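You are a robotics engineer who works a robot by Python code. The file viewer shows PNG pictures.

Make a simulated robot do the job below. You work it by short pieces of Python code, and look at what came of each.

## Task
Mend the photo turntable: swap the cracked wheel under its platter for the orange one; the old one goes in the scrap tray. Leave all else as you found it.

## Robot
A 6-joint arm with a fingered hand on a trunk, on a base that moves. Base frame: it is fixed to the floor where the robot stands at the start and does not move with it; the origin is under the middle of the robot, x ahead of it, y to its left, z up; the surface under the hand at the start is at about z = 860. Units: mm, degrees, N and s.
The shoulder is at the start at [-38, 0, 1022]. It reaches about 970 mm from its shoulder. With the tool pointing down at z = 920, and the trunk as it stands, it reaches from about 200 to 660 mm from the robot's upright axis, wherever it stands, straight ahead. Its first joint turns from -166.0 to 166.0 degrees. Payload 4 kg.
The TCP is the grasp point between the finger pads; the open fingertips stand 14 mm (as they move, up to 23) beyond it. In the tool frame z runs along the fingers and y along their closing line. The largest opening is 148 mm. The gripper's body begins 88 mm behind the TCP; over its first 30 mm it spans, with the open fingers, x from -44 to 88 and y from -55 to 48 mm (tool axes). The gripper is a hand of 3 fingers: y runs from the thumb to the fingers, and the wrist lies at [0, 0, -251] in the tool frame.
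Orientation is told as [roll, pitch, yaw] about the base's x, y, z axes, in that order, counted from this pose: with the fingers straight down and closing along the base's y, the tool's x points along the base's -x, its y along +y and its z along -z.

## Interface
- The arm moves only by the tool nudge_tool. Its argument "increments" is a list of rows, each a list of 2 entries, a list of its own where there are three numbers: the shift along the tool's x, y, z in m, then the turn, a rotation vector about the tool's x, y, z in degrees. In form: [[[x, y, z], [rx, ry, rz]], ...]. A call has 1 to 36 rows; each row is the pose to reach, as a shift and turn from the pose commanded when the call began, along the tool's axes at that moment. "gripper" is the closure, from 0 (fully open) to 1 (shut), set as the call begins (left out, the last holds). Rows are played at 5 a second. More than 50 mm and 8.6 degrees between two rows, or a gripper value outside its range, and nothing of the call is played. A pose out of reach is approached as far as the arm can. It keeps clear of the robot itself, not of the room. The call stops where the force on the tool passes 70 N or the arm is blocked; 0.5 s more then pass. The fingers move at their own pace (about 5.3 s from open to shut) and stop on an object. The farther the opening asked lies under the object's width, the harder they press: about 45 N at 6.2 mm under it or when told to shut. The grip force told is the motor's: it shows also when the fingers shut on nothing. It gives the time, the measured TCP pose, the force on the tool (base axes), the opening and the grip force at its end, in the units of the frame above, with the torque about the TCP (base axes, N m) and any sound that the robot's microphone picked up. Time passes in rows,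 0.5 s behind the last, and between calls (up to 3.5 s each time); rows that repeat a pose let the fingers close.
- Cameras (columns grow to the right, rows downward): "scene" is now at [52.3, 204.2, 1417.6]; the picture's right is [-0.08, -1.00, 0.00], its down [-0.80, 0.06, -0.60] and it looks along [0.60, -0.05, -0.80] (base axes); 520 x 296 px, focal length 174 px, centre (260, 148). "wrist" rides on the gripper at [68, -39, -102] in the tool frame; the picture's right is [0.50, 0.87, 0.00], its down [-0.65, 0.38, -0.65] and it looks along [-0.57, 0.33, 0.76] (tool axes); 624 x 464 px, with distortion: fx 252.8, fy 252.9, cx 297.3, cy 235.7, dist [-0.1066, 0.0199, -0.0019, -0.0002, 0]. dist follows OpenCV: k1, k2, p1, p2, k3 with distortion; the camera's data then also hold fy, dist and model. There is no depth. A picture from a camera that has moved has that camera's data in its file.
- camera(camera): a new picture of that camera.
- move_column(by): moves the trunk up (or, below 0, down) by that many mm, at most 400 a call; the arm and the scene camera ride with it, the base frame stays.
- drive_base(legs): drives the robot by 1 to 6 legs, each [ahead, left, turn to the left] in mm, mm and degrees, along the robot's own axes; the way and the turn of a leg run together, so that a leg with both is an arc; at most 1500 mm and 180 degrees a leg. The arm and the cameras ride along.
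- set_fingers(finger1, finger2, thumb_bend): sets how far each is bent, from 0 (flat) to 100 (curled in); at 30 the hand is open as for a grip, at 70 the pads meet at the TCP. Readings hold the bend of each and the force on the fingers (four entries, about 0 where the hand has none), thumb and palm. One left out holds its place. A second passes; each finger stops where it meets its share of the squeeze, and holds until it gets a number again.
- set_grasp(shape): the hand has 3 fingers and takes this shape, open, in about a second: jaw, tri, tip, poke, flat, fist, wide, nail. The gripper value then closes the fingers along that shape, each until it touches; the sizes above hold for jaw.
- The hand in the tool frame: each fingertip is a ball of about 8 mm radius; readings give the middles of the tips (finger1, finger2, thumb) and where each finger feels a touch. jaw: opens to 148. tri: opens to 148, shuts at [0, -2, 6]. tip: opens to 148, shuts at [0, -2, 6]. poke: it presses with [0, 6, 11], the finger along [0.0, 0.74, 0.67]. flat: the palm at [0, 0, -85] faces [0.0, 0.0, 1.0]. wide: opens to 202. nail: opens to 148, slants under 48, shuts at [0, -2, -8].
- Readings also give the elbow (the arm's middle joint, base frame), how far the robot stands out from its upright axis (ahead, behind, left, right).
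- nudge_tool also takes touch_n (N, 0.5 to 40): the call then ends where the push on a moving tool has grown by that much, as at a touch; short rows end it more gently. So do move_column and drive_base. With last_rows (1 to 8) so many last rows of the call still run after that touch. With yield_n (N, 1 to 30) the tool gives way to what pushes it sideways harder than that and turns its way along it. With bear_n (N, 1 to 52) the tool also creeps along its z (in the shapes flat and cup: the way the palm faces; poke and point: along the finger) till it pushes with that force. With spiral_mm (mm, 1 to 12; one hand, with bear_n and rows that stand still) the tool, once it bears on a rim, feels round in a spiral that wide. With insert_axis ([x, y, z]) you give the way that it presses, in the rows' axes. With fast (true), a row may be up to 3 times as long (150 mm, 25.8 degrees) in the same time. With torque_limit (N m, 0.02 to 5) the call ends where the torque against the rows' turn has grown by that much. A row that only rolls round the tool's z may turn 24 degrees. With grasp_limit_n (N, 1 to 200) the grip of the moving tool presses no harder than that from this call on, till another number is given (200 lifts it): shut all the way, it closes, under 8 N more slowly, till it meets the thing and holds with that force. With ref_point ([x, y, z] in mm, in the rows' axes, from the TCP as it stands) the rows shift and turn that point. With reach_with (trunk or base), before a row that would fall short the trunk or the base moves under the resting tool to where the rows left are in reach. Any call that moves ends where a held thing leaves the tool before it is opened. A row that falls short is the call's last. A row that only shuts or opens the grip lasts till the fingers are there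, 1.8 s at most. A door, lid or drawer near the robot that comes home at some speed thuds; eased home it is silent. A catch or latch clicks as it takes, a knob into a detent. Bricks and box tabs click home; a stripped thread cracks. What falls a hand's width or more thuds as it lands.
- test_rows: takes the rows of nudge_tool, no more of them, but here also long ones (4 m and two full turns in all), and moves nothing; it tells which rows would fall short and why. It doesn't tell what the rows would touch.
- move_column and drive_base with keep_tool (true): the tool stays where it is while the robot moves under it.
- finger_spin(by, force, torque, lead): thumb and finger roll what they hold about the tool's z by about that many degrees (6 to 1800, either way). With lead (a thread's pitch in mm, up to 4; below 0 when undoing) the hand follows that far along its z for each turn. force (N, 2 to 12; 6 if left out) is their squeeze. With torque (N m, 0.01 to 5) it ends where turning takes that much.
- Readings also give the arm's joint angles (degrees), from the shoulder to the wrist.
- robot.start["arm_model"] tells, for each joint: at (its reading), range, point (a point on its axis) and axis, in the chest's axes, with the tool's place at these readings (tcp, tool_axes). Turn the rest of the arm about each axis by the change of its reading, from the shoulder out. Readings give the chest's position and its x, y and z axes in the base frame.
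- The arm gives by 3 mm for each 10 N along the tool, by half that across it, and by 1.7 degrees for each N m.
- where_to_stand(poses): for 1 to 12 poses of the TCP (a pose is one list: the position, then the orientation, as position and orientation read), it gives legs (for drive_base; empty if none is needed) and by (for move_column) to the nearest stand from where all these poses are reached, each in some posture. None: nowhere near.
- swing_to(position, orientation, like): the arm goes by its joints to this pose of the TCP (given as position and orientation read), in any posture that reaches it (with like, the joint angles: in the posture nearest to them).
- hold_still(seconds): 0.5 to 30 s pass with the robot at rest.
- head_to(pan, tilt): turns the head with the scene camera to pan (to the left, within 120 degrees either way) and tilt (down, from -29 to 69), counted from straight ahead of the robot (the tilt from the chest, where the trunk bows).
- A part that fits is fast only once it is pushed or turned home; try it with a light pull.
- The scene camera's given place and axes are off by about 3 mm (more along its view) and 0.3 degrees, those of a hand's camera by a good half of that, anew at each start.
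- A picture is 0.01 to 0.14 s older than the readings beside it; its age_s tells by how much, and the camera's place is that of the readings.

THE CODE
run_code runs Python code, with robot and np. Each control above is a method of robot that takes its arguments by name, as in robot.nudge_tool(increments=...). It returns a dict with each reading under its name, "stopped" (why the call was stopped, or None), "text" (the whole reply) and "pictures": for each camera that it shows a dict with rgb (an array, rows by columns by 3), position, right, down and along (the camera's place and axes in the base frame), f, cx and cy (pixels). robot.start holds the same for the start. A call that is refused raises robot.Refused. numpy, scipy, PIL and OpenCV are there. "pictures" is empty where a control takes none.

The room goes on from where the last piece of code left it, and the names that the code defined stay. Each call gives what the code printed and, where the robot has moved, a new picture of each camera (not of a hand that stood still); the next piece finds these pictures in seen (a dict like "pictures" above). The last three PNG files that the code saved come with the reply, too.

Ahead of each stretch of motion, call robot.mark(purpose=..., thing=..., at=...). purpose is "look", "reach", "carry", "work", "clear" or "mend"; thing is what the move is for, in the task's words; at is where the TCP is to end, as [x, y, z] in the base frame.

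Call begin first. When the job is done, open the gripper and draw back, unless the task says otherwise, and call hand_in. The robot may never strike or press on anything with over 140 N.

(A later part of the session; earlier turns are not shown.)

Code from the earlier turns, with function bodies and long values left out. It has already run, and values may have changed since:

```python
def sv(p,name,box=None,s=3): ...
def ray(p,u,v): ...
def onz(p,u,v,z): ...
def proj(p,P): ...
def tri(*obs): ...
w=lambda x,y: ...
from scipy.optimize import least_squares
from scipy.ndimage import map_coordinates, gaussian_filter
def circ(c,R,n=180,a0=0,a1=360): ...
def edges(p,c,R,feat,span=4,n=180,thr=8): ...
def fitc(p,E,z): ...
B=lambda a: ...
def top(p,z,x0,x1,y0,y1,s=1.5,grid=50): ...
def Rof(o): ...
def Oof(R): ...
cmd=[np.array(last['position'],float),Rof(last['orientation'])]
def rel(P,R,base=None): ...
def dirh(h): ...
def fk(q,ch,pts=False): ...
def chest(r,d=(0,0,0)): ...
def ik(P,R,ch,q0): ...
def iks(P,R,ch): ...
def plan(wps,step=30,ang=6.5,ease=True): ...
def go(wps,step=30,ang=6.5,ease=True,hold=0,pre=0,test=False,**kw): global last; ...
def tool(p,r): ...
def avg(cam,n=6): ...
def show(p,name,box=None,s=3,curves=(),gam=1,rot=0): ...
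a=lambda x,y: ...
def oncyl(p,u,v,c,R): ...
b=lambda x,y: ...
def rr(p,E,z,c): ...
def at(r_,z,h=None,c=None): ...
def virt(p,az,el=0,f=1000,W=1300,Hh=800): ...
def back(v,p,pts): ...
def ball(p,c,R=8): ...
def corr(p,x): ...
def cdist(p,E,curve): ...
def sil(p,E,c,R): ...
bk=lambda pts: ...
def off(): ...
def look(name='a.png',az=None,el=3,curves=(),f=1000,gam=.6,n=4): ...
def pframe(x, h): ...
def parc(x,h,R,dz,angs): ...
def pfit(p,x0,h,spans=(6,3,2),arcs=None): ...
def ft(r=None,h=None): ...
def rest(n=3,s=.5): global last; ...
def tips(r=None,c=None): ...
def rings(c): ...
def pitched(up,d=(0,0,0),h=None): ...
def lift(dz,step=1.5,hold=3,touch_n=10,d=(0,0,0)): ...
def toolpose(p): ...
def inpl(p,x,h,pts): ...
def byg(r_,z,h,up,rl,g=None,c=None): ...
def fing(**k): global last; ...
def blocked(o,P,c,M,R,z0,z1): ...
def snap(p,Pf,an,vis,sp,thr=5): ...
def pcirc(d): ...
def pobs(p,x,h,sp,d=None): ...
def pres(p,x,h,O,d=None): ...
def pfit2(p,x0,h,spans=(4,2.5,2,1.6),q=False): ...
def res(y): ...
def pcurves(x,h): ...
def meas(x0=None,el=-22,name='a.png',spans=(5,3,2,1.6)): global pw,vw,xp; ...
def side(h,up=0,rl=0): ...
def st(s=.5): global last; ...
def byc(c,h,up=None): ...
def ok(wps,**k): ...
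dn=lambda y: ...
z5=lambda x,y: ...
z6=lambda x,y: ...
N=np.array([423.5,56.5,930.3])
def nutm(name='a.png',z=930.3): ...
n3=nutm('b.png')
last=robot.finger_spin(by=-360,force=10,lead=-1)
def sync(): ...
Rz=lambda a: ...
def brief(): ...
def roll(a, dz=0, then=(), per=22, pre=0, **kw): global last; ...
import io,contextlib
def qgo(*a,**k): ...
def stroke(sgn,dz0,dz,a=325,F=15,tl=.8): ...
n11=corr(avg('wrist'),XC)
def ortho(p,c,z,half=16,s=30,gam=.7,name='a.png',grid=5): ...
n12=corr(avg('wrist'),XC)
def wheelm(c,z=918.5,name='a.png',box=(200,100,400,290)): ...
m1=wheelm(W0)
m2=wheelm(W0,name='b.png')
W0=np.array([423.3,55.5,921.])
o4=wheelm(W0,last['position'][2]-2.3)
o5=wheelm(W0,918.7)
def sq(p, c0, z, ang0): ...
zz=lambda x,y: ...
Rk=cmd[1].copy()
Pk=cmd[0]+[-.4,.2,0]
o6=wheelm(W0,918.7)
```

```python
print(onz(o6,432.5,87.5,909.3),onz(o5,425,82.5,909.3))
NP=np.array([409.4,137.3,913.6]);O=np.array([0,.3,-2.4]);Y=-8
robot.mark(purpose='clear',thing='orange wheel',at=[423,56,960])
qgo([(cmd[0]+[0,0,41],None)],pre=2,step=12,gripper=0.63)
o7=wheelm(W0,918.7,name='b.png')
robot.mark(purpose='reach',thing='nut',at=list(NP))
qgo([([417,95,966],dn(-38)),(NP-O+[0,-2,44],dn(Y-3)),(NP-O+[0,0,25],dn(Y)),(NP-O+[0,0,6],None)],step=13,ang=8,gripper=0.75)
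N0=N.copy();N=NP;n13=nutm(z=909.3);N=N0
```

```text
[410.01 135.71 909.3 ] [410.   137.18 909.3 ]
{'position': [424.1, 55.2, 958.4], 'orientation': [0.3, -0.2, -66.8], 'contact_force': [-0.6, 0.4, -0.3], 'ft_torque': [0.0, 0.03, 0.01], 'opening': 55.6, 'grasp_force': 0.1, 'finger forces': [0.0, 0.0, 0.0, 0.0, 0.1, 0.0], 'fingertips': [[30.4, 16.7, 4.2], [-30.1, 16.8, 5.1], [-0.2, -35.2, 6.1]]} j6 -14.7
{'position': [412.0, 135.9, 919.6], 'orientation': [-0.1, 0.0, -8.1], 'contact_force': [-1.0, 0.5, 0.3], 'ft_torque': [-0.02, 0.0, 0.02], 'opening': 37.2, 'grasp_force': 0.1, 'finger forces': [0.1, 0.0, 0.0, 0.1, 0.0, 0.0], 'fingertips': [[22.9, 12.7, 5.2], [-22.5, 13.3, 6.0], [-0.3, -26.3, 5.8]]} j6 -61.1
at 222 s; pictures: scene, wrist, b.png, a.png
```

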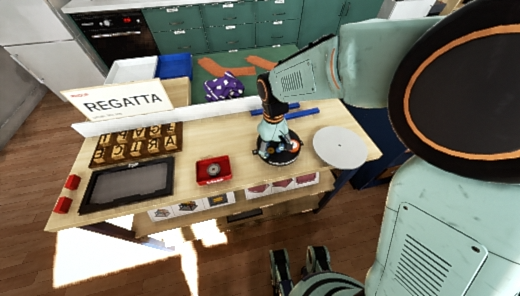

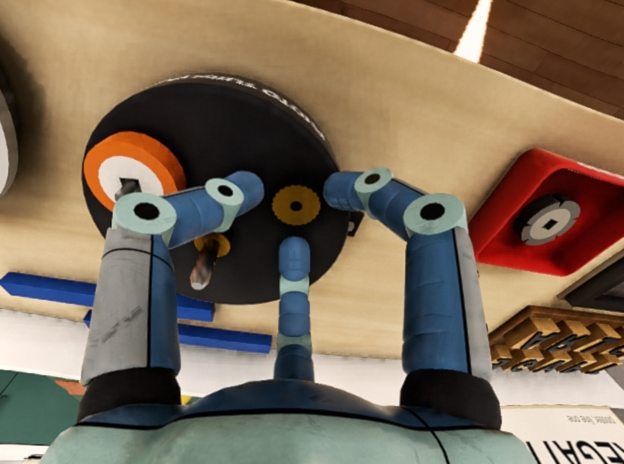

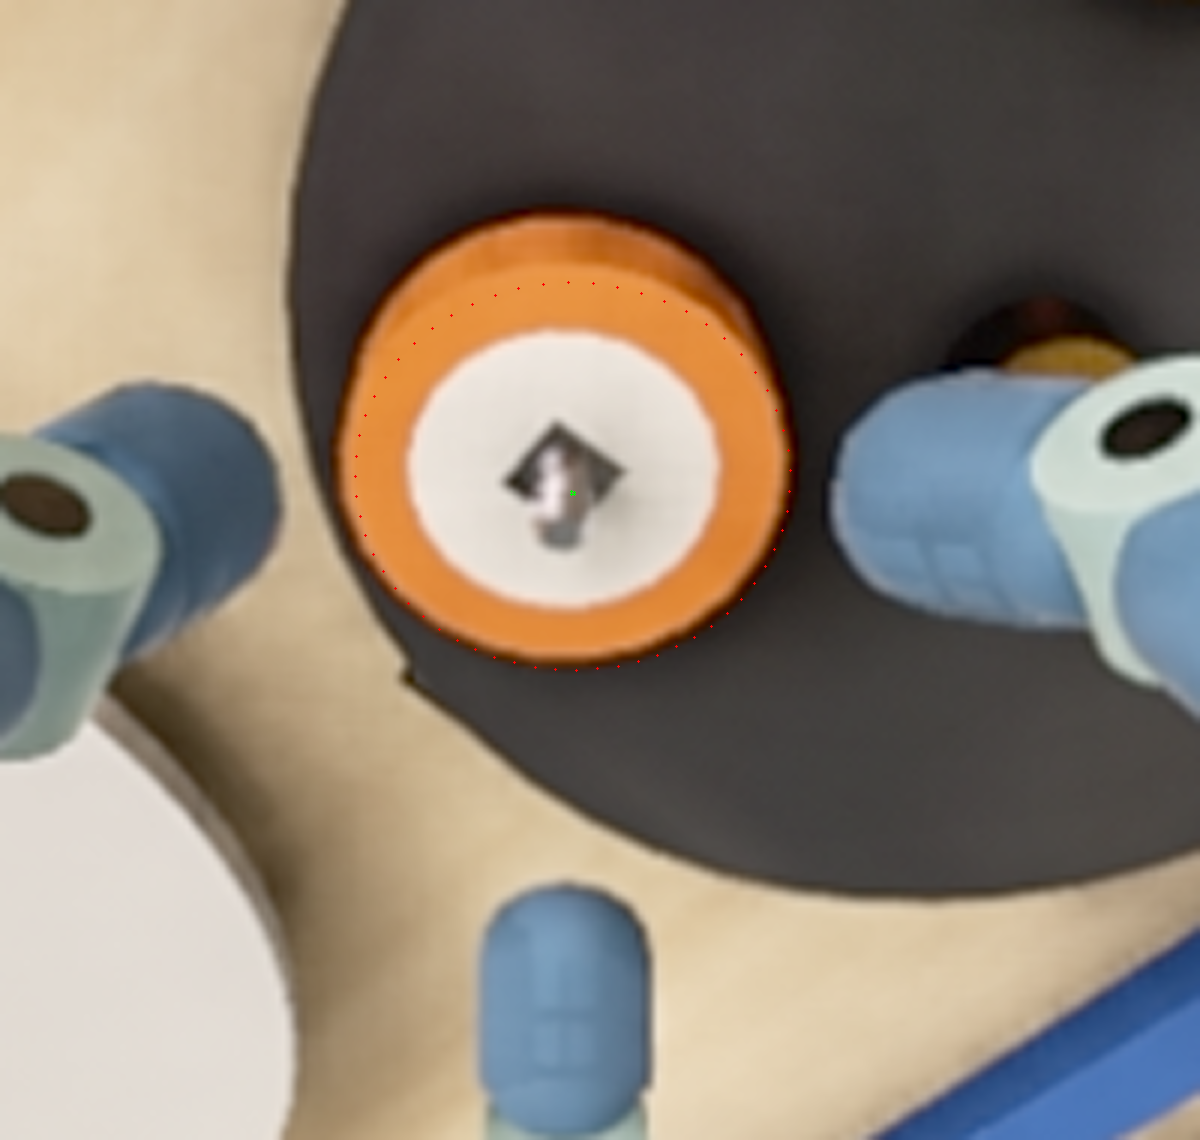

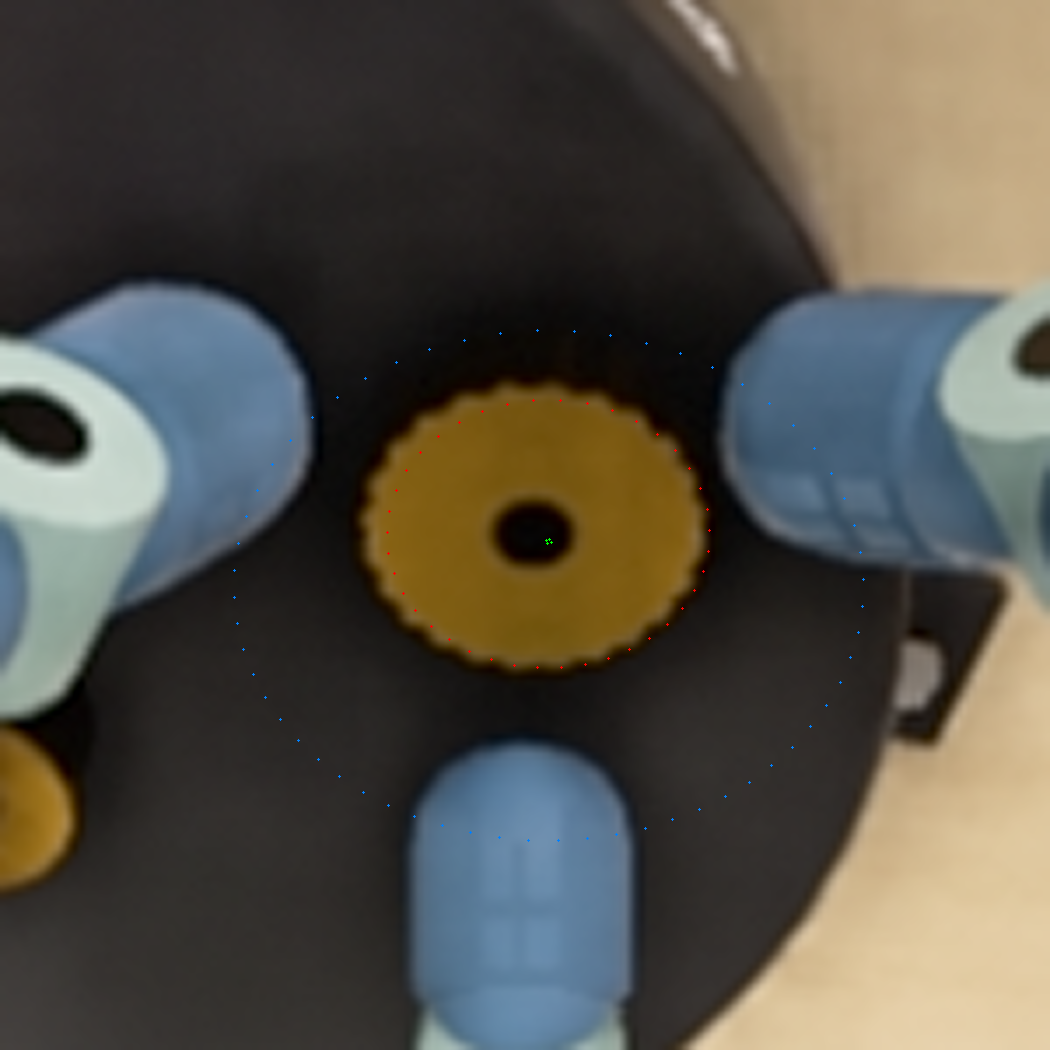

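```python
z7=lambda x,y:(220+x/7-.5,130+y/7-.5)
d=onz(n13,*z7(533,533),909.3)-toolpose(n13)[0];print(d)
Rk=cmd[1].copy();Pk=cmd[0]+[d[0],d[1],0]
qgo([(Pk+[0,0,-3],None),(Pk+[0,0,-6.8],None)],step=2.5,touch_n=4)
if last['stopped']: cmd[:]=[np.r_[Pk[:2],last['position'][2]+2.4],Rk]
qgo([],pre=5,gripper=1.0,grasp_limit_n=15)
N=NP;n14=nutm(z=909.3,name='b.png');N=np.array([423.1,55.5,930.3])
robot.mark(purpose='carry',thing='nut',at=[N[0],N[1],938])
O=np.array([.4,-.8,-2.6]);Y=83
qgo([(cmd[0]+[0,0,26],None),(cmd[0]+[1,-4,48],dn(2)),([417,95,967],dn(42)),(N-O+[0,3,32],dn(Y-3)),(N-O+[0,0,21],dn(Y))],step=12,ang=8)
n15=nutm(z=last['position'][2]-3.8)
```

```text
[ -2.35   0.81 -10.22]
{'position': [408.7, 138.1, 912.3], 'orientation': [-0.1, 0.0, -8.1], 'contact_force': [0.5, 0.1, 0.7], 'ft_torque': [-0.02, 0.06, 0.01], 'opening': 37.2, 'grasp_force': 0.0, 'finger forces': [0.0, 0.0, 0.0, 0.0, 0.1, 0.0], 'fingertips': [[22.9, 12.7, 5.2], [-22.5, 13.3, 6.0], [-0.3, -26.3, 5.8]]} j6 -60.7
{'position': [408.7, 137.9, 912.1], 'orientation': [-0.2, 0.0, -8.1], 'contact_force': [0.1, 0.8, 0.3], 'mean force': [0.3, 0.0, 0.34], 'ft_torque': [0.0, -0.01, -0.03], 'opening': 20.7, 'grasp_force': 10.5, 'finger forces': [8.6, 9.4, 0.1, 0.0, 10.3, 0.0], 'fingertips': [[15.3, 8.9, 5.0], [-16.5, 9.8, 5.6], [0.1, -16.2, 5.8]], 'touch': [[12.6, 5.5, 4.9], [-11.5, 7.5, 6.8], [0.2, -11.2, 6.1]]} j6 -60.7
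{'position': [424.1, 55.6, 952.5], 'orientation': [0.0, 0.0, 82.8], 'contact_force': [0.0, 0.9, -0.1], 'ft_torque': [0.01, 0.01, -0.05], 'opening': 20.9, 'grasp_force': 10.4, 'finger forces': [9.6, 10.3, 0.1, 0.0, 10.4, 0.0], 'fingertips': [[15.3, 8.9, 5.0], [-16.5, 9.8, 5.6], [0.1, -16.2, 5.8]], 'touch': [[10.8, 7.8, 5.1], [-12.1, 7.1, 5.9], [-0.4, -10.9, 5.8]]} j6 -164.4
at 229 s; pictures: scene, wrist, b.png, a.png
```

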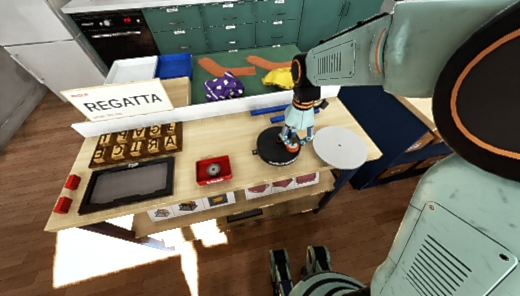

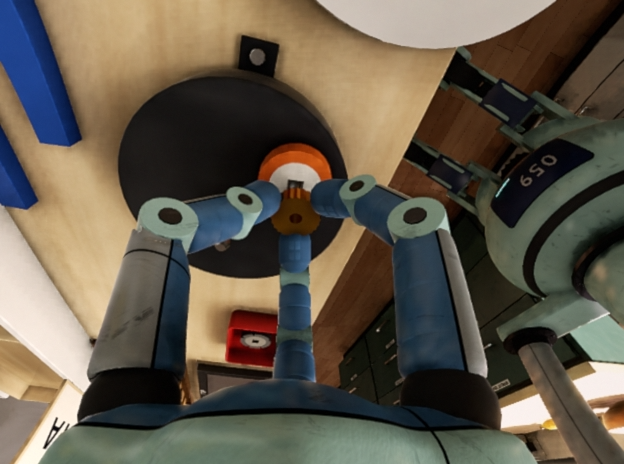

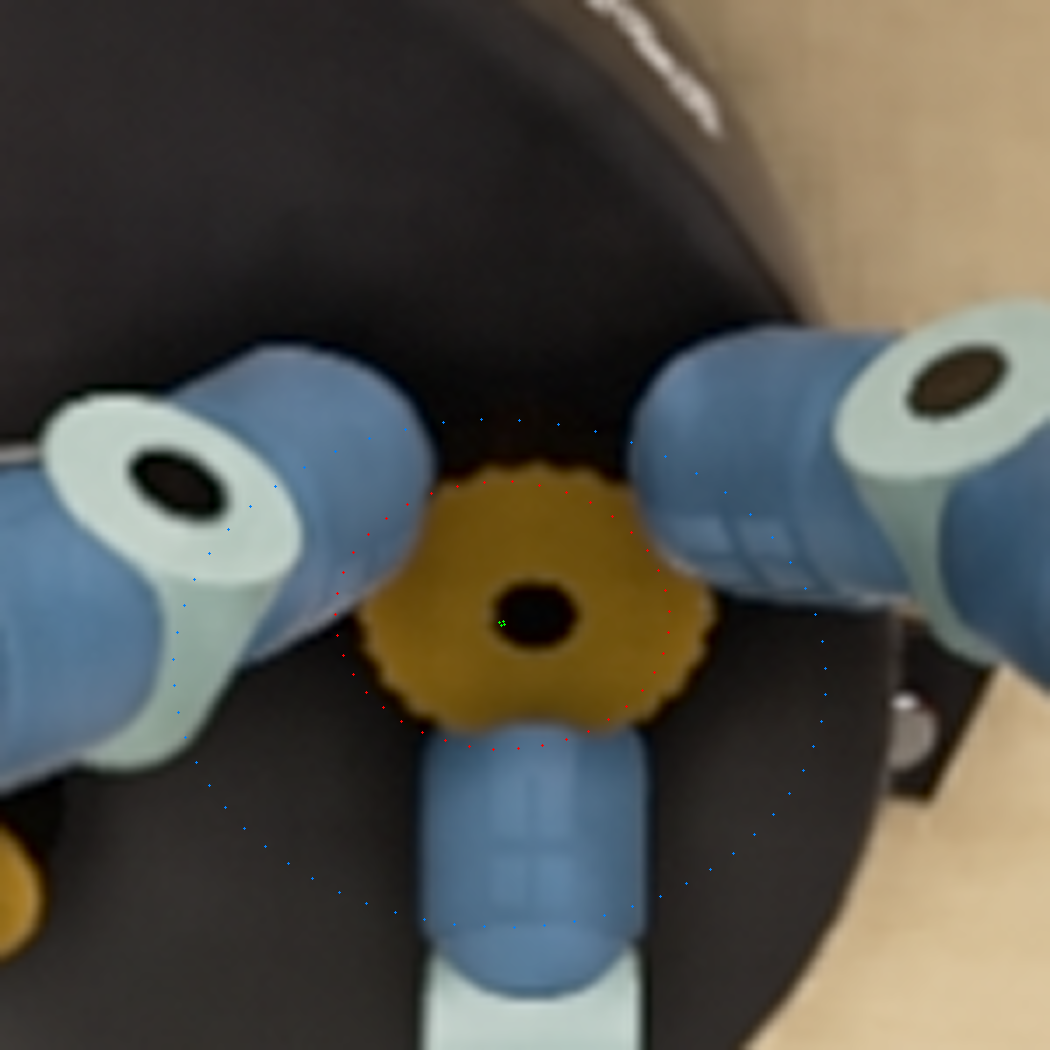

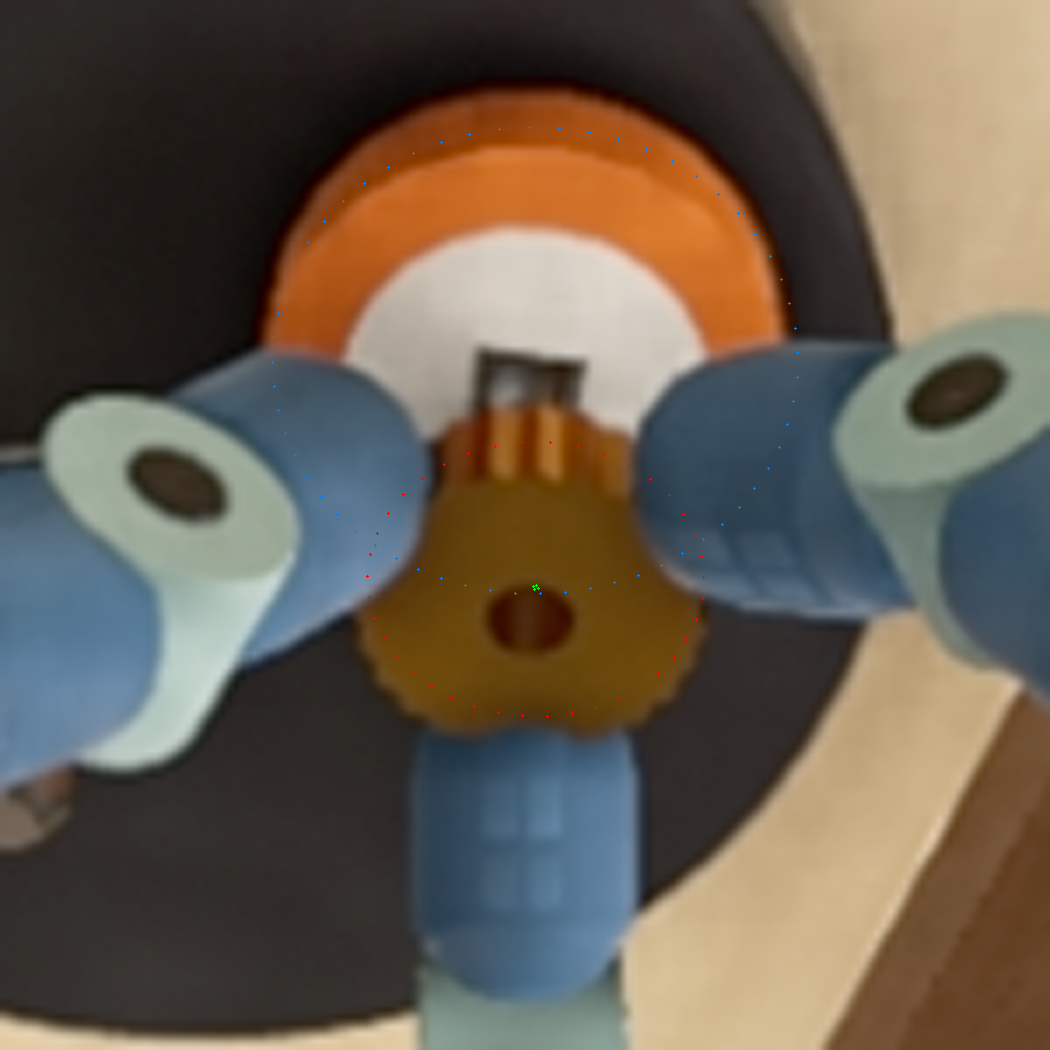

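```python
hub=fitc(n15,[z7(*e) for e in[(345,355),(375,295),(440,243),(527,226),(610,243),(680,297),(707,355)]],919)
rim=fitc(n15,[z7(*e) for e in[(263,340),(330,225),(420,165),(527,146),(630,165),(725,228),(787,335)]],918.7)
print(hub,rim)
a_,b_=onz(n15,*z7(477,349),919),onz(n15,*z7(585,360),919);m_=(a_+b_)/2;n_=np.cross([0,0,1],b_-a_);n_/=np.linalg.norm(n_);print(m_+n_*4.65,m_-n_*4.65)
zt=toolpose(n15)[0];print(zt)
for dz in (2.3,3,3.7): print(dz,onz(n15,*z7(531,620),zt[2]-dz),fitc(n15,[z7(*e) for e in[(358,625),(385,695),(440,735),(610,733),(680,690),(707,625),(530,474),(460,488),(600,488)]],zt[2]-dz)[0])
print('ref n3',onz(n3,*z7(508,600),930.3),fitc(n3,[z7(*e) for e in[(308,490),(345,400),(420,343),(510,325),(600,343),(675,400),(710,490)]],919)[0],toolpose(n3)[0])
```

```text
(array([423.26,  57.08,  15.91]), np.float64(0.04239725585272147)) (array([423.07,  57.63,  22.97]), np.float64(0.061066323386711474))
[425.84  48.55 919.  ] [423.23  57.48 919.  ]
[424.23  57.68 952.33]
2.3 [422.67  57.43 950.03] [422.57  57.74  12.69]
3 [422.47  57.91 949.33] [422.36  58.22  12.78]
3.7 [422.27  58.39 948.63] [422.16  58.71  12.86]
ref n3 [423.77  56.78 930.3 ] [424.22  57.28  15.55] [423.51  56.18 933.68]
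at 229 s; pictures: none, as the robot has not moved
```

```python
Rk=cmd[1].copy();Pk=cmd[0]+[.7,-.5,0];print(off())
qgo([(Pk+[0,0,-5],None),(Pk+[0,0,-18.5],None)],step=2.5,hold=2,touch_n=8)
if last['stopped']: cmd[:]=[np.r_[Pk[:2],last['position'][2]+2.0],Rk]
n16=nutm(z=last['position'][2]-3)
```

```text
[ 1.4 -0.7 -1.4]
{'position': [424.5, 55.8, 935.2], 'orientation': [-0.1, 0.2, 82.8], 'contact_force': [-1.5, 0.4, 6.2], 'mean force': [-0.53, 0.0, 6.27], 'ft_torque': [0.02, 0.02, -0.02], 'opening': 21.6, 'grasp_force': 15.3, 'finger forces': [14.3, 15.1, 0.0, 0.0, 14.9, 0.0], 'fingertips': [[15.3, 9.8, 5.4], [-15.6, 9.3, 4.6], [0.2, -15.8, 4.7]], 'touch': [[11.1, 7.1, 5.3], [-12.0, 8.4, 4.4], [-0.1, -11.3, 4.1]]} j6 -164.3
at 231 s; pictures: scene, wrist, a.png
```

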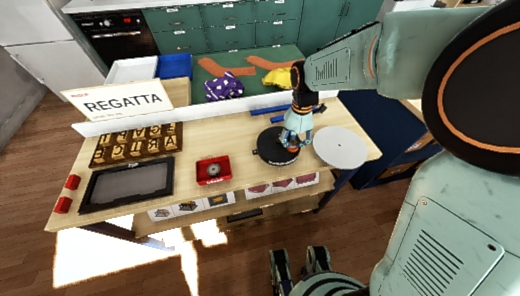

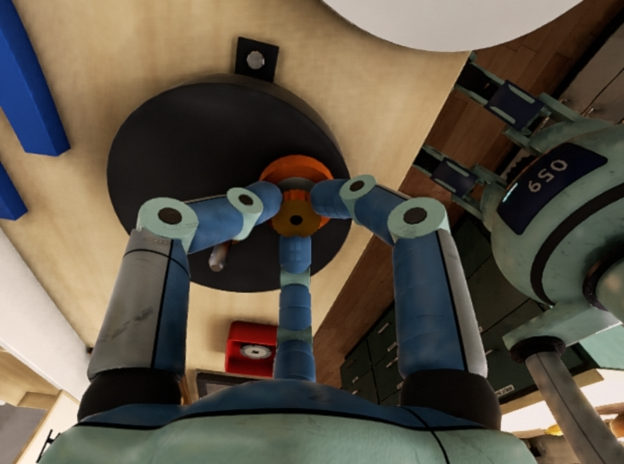

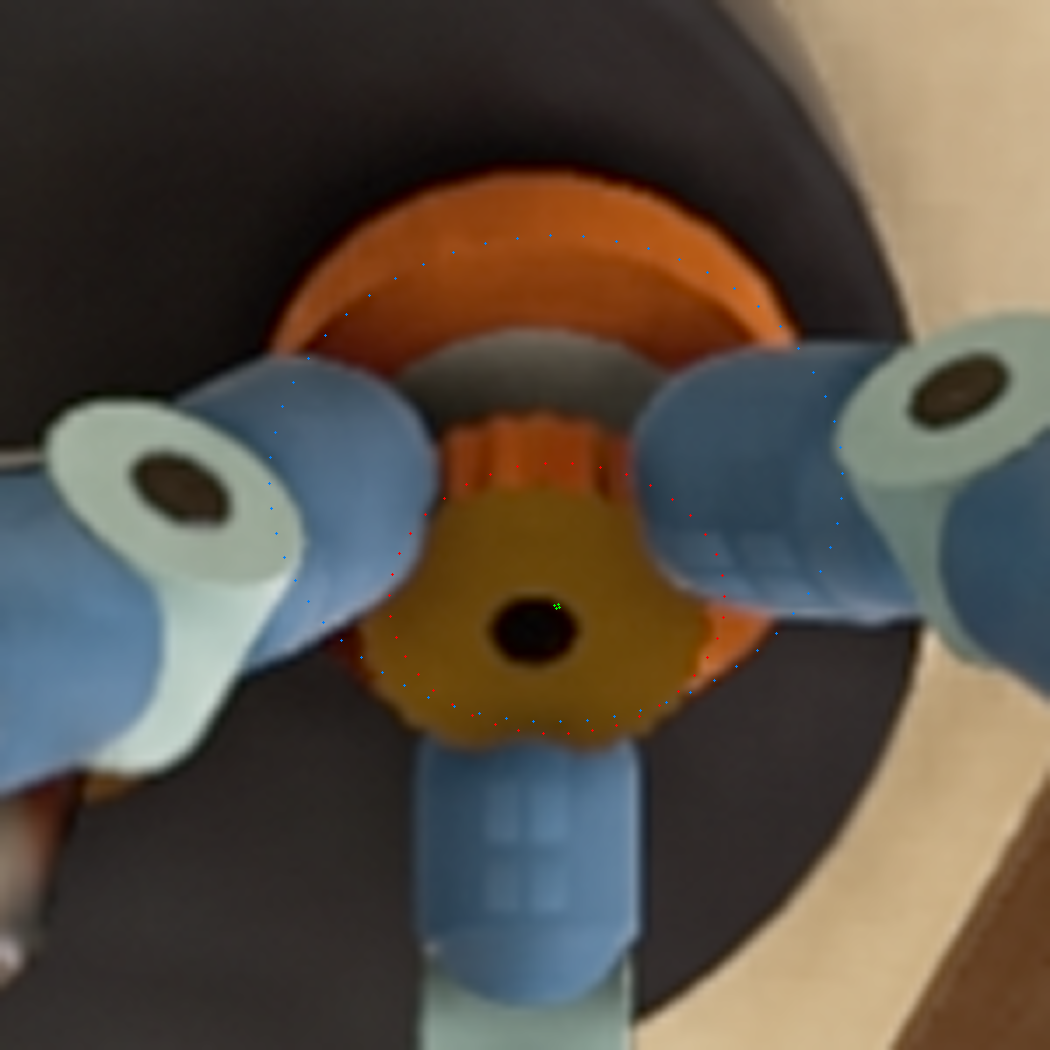

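```python
robot.mark(purpose='work',thing='nut',at=[N[0],N[1],934])
roll(325,dz=0,per=20,torque_limit=.25)
print(cmd[0])
if not last['stopped']:
    stroke(1,1.6,-.7,tl=.25)
n17=nutm(z=932)
```

```text
{'position': [425.3, 57.1, 935.9], 'orientation': [-0.2, 0.0, 118.0], 'contact_force': [-0.2, 2.5, 4.5], 'ft_torque': [0.04, 0.0, 0.02], 'opening': 21.8, 'grasp_force': 15.0, 'finger forces': [13.3, 15.6, 0.1, 0.0, 15.1, 0.0], 'fingertips': [[15.3, 9.8, 5.4], [-16.2, 8.2, 4.9], [-0.7, -17.0, 5.3]], 'touch': [[10.5, 6.3, 4.9], [-12.7, 7.3, 4.5], [-0.2, -12.2, 4.6]]} j6 160.3
[]
[423.4  55.8 935.4]
None [424.8, 56.3, 933.3] None [0.3, 0.7, 0.2] [0.02, 0.03, -0.02] 20.7 160.8 []
at 245 s; pictures: scene, wrist, a.png
```

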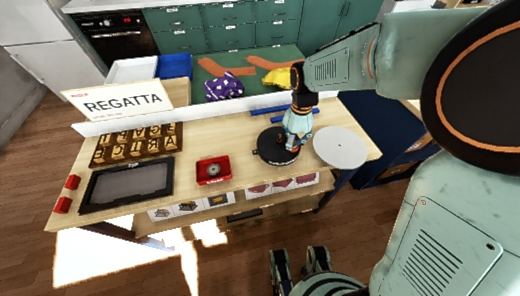

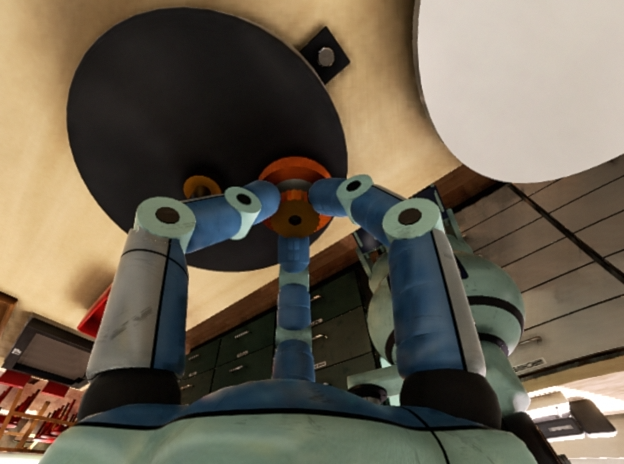

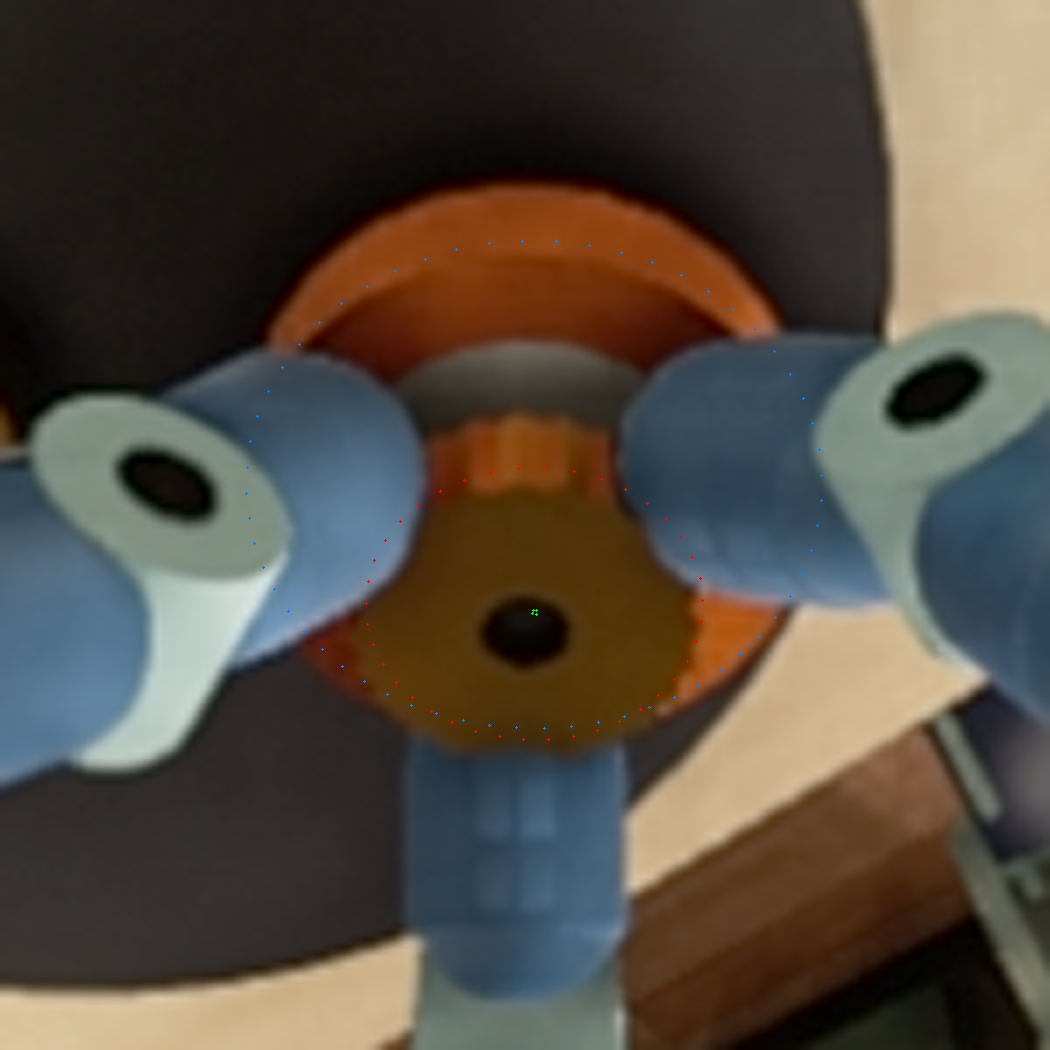

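```python
def stroke(sgn,dz0,dz,a=325,F=15,tl=.8,per=22):
    with contextlib.redirect_stdout(io.StringIO()):
        qgo([(cmd[0]+[0,0,dz0],None)],hold=1,gripper=0.8)
        roll(-sgn*a,per=23.5)
        qgo([],pre=3,gripper=1.0,grasp_limit_n=F)
        roll(sgn*a,dz=dz,per=per,torque_limit=tl)
    print(last['stopped'],last['position'],last['contact_force'],last['ft_torque'],last['opening'],last['joint angles'][-1],last['fingertips'],[l for l in last['text'].split('\n') if 'sound' in l or 'heard' in l])
for per in (22,16):
    stroke(1,.6,-.7,tl=.2,per=per)
    if last['stopped'] or abs(last['ft_torque'][2])>.12: break
n18=nutm(z=930.5)
```

```text
None [423.8, 56.8, 932.8] [-1.9, 2.1, -0.2] [0.0, 0.05, 0.04] 21.5 160.5 [[16.1, 9.3, 5.0], [-16.7, 8.7, 6.4], [0.2, -16.4, 4.5]] []
None [424.2, 56.5, 932.7] [-2.0, 1.8, 0.0] [0.03, 0.05, -0.02] 21.9 160.3 [[15.0, 9.1, 5.1], [-16.6, 8.6, 6.9], [0.0, -16.9, 5.1]] []
at 265 s; pictures: scene, wrist, a.png
```

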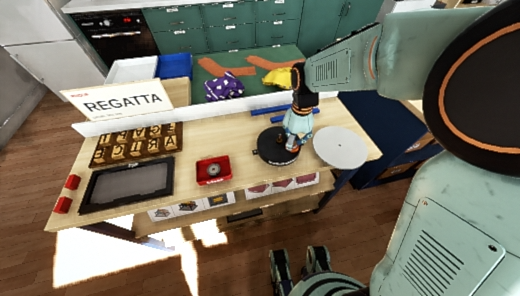

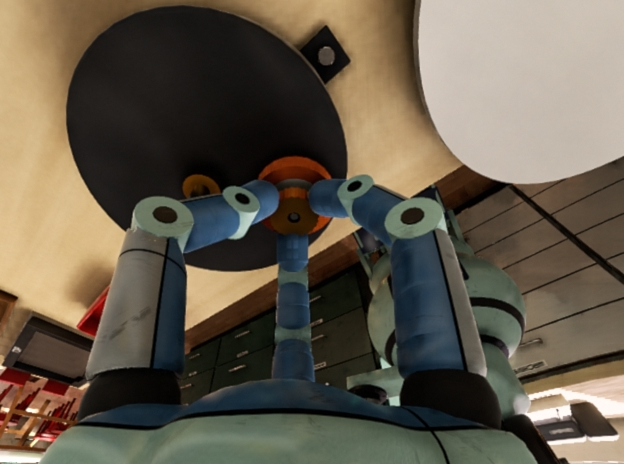

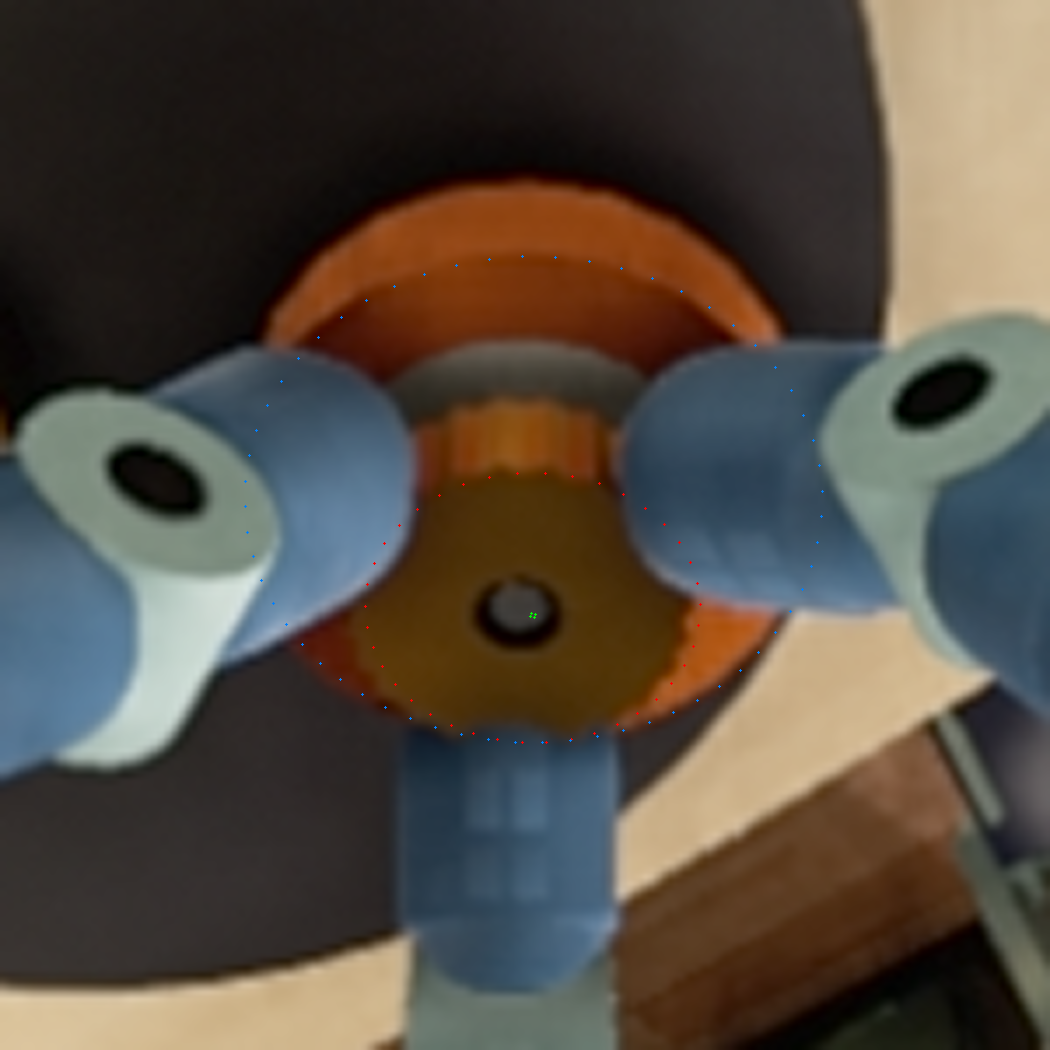

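```python
cmd0=cmd[0].copy()
qgo([(cmd[0]+[-.5,.5,.6],None)],hold=1,gripper=0.8)
roll(-325,per=23.5)
qgo([],pre=4,gripper=1.0,grasp_limit_n=18)
roll(325,dz=-.5,per=10,torque_limit=.2)
print(last['text'])
n19=nutm(z=930.3)
```

```text
{'position': [424.7, 55.2, 934.1], 'orientation': [-0.1, -0.1, 118.2], 'contact_force': [-0.4, 0.2, 0.6], 'ft_torque': [0.0, 0.02, 0.0], 'opening': 28.6, 'grasp_force': 0.1, 'finger forces': [0.0, 0.0, 0.0, 0.1, 0.0, 0.0], 'fingertips': [[18.4, 11.2, 6.0], [-20.0, 11.5, 6.2], [0.1, -20.5, 4.7]]} j6 160.2
{'position': [424.7, 55.4, 933.8], 'orientation': [0.0, -0.1, 83.2], 'contact_force': [0.2, -0.2, -0.1], 'ft_torque': [-0.01, -0.02, 0.03], 'opening': 29.0, 'grasp_force': 0.1, 'finger forces': [0.1, 0.0, 0.0, 0.0, 0.0, 0.0], 'fingertips': [[18.4, 11.2, 6.0], [-20.0, 11.5, 6.2], [-0.2, -23.7, 5.6]]} j6 -164.6
[]
{'position': [425.4, 56.4, 933.7], 'orientation': [0.0, -0.1, 83.2], 'contact_force': [1.3, 1.3, 0.4], 'mean force': [0.28, 0.54, 0.19], 'ft_torque': [-0.03, -0.02, 0.04], 'opening': 21.2, 'grasp_force': 17.7, 'finger forces': [17.0, 16.2, 0.0, 0.0, 14.6, 0.0], 'fingertips': [[15.6, 8.4, 4.4], [-15.9, 8.1, 5.9], [-0.1, -16.1, 5.4]], 'touch': [[12.2, 7.3, 4.9], [-11.0, 7.4, 6.2], [1.5, -11.1, 5.6]]} j6 -164.7
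{'stopped': 'stopped in row 18: the torque grew by the amount asked; the commanded pose is now the measured one', 'position': [422.6, 58.7, 933.1], 'orientation': [-0.2, -0.2, -77.6], 'contact_force': [0.4, 4.3, 0.8], 'ft_torque': [0.0, -0.02, 0.13], 'opening': 20.7, 'grasp_force': 17.4, 'finger forces': [16.2, 21.3, 0.0, 0.0, 16.7, 0.0], 'fingertips': [[14.4, 7.9, 4.8], [-14.2, 12.2, 6.1], [-0.1, -16.8, 5.7]], 'touch': [[9.6, 6.8, 5.7], [-11.2, 8.8, 5.9], [-1.6, -12.7, 4.9]]} j6 -3.5
[]
clock: 275.1
position: [422.6, 58.7, 933.1]
orientation: [-0.2, -0.2, -77.6]
contact_force: [0.4, 4.3, 0.8]
ft_torque: [0.0, -0.02, 0.13]
opening: 20.7
grasp_force: 17.4
shape: tip
bend: [66.0, 64.0, 64.0]
finger forces: [16.2, 21.3, 0.0, 0.0, 16.7, 0.0]
fingertips: [[14.4, 7.9, 4.8], [-14.2, 12.2, 6.1], [-0.1, -16.8, 5.7]]
touch: [[9.6, 6.8, 5.7], [-11.2, 8.8, 5.9], [-1.6, -12.7, 4.9]]
joint angles: [-7.8, 9.4, 0.0, 106.5, -2.0, 53.5, -3.5]
elbow: [127.8, 14.0, 1360.2]
joints allow a turn about the tool's z of: [170.0, -170.0]
trunk travel left (down, up): [-172.0, 145.0]
robot x, y, heading: [-0.8, 0.9, 0.3]
stands out: [473.0, 313.0, 341.0, 260.0]
chest position: [-67.8, 0.5, 1027.1]
chest axes: [[0.9821, 0.0002, -0.1886], [-0.0002, 1.0, -0.0004], [0.1886, 0.0005, 0.9821]]
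head pan, tilt: [-4.5, 53.3]
stopped in row 18: the torque grew by the amount asked; the commanded pose is now the measured one
at 275 s; pictures: scene, wrist, a.png
```

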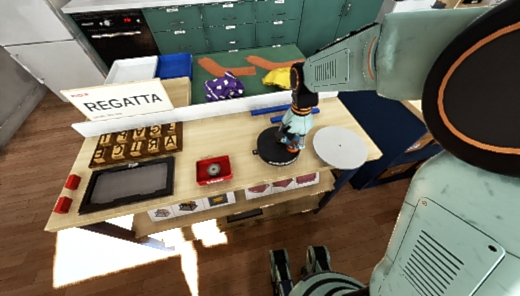

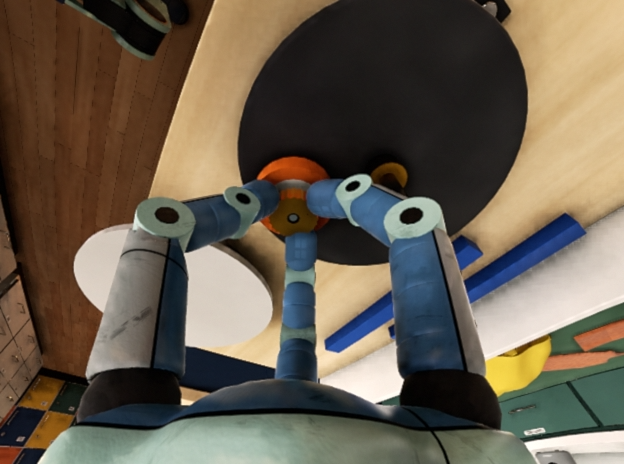

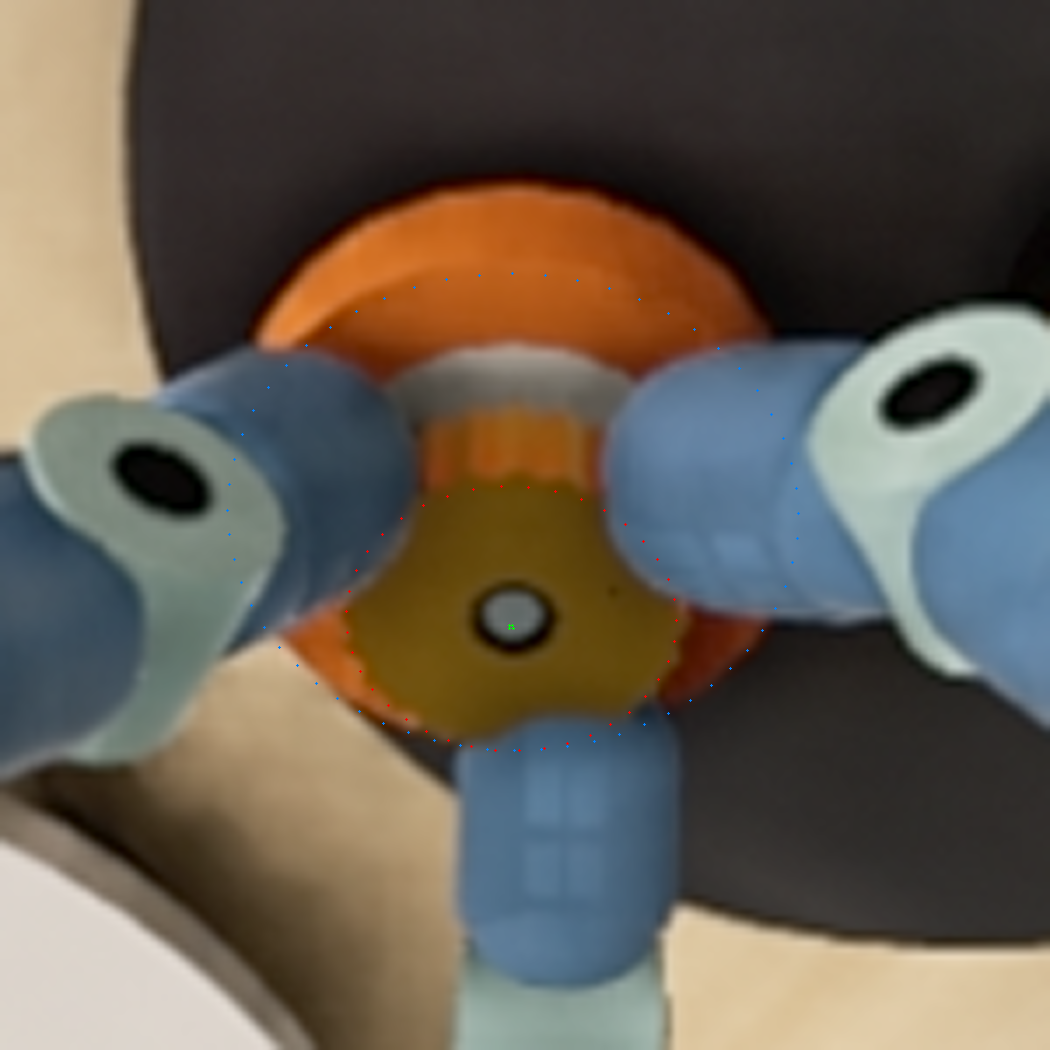

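```python
sync()
roll(24,dz=0,per=3,torque_limit=.17)
st()
print(last['ft_torque'])
n20=nutm(z=930.3)
def knurl(p,uv):
    c=onz(p,*uv,930.3);a=np.arange(0,360,1.);out=[]
    P=proj(p,np.stack([c[0]+12.3*np.cos(np.radians(a)),c[1]+12.3*np.sin(np.radians(a)),np.full(360,930.3)],1))
    return map_coordinates(np.asarray(p['rgb']).mean(2),[P[:,1],P[:,0]],order=3)
ortho(n19,onz(n19,*z7(513,618),930.3),930.3,15,25,name='b.png',grid=100);
```

```text
{'position': [421.2, 52.3, 935.0], 'orientation': [0.0, -0.4, -101.7], 'contact_force': [-3.1, -9.3, 5.3], 'ft_torque': [-0.11, 0.02, 0.16], 'opening': 15.7, 'grasp_force': 18.5, 'finger forces': [13.4, 17.7, 0.0, 0.1, 17.7, 0.0], 'fingertips': [[-6.6, 13.9, -2.2], [-7.4, -10.0, -2.8], [0.2, -16.0, 5.2]], 'touch': [[-3.9, 12.1, 4.6], [-3.8, -7.7, 4.3], [-1.4, -11.2, 4.5]]} j6 20.4
[]
{'clock': 278.3, 'bend': [74.0, 74.0, 65.0], 'fingertips': [[-6.6, 13.9, -2.2], [-8.0, -9.1, -1.0], [0.2, -16.0, 5.2]], 'finger forces': [13.6, 18.5, 0.0, 0.0, 18.4, 0.0], 'grasp_force': 18.2}
F fwd,left,up [-8.   -6.16  5.75] T [-0.08  0.08  0.18]
[-0.11, 0.03, 0.18]
at 278 s; pictures: scene, wrist, a.png, b.png
```

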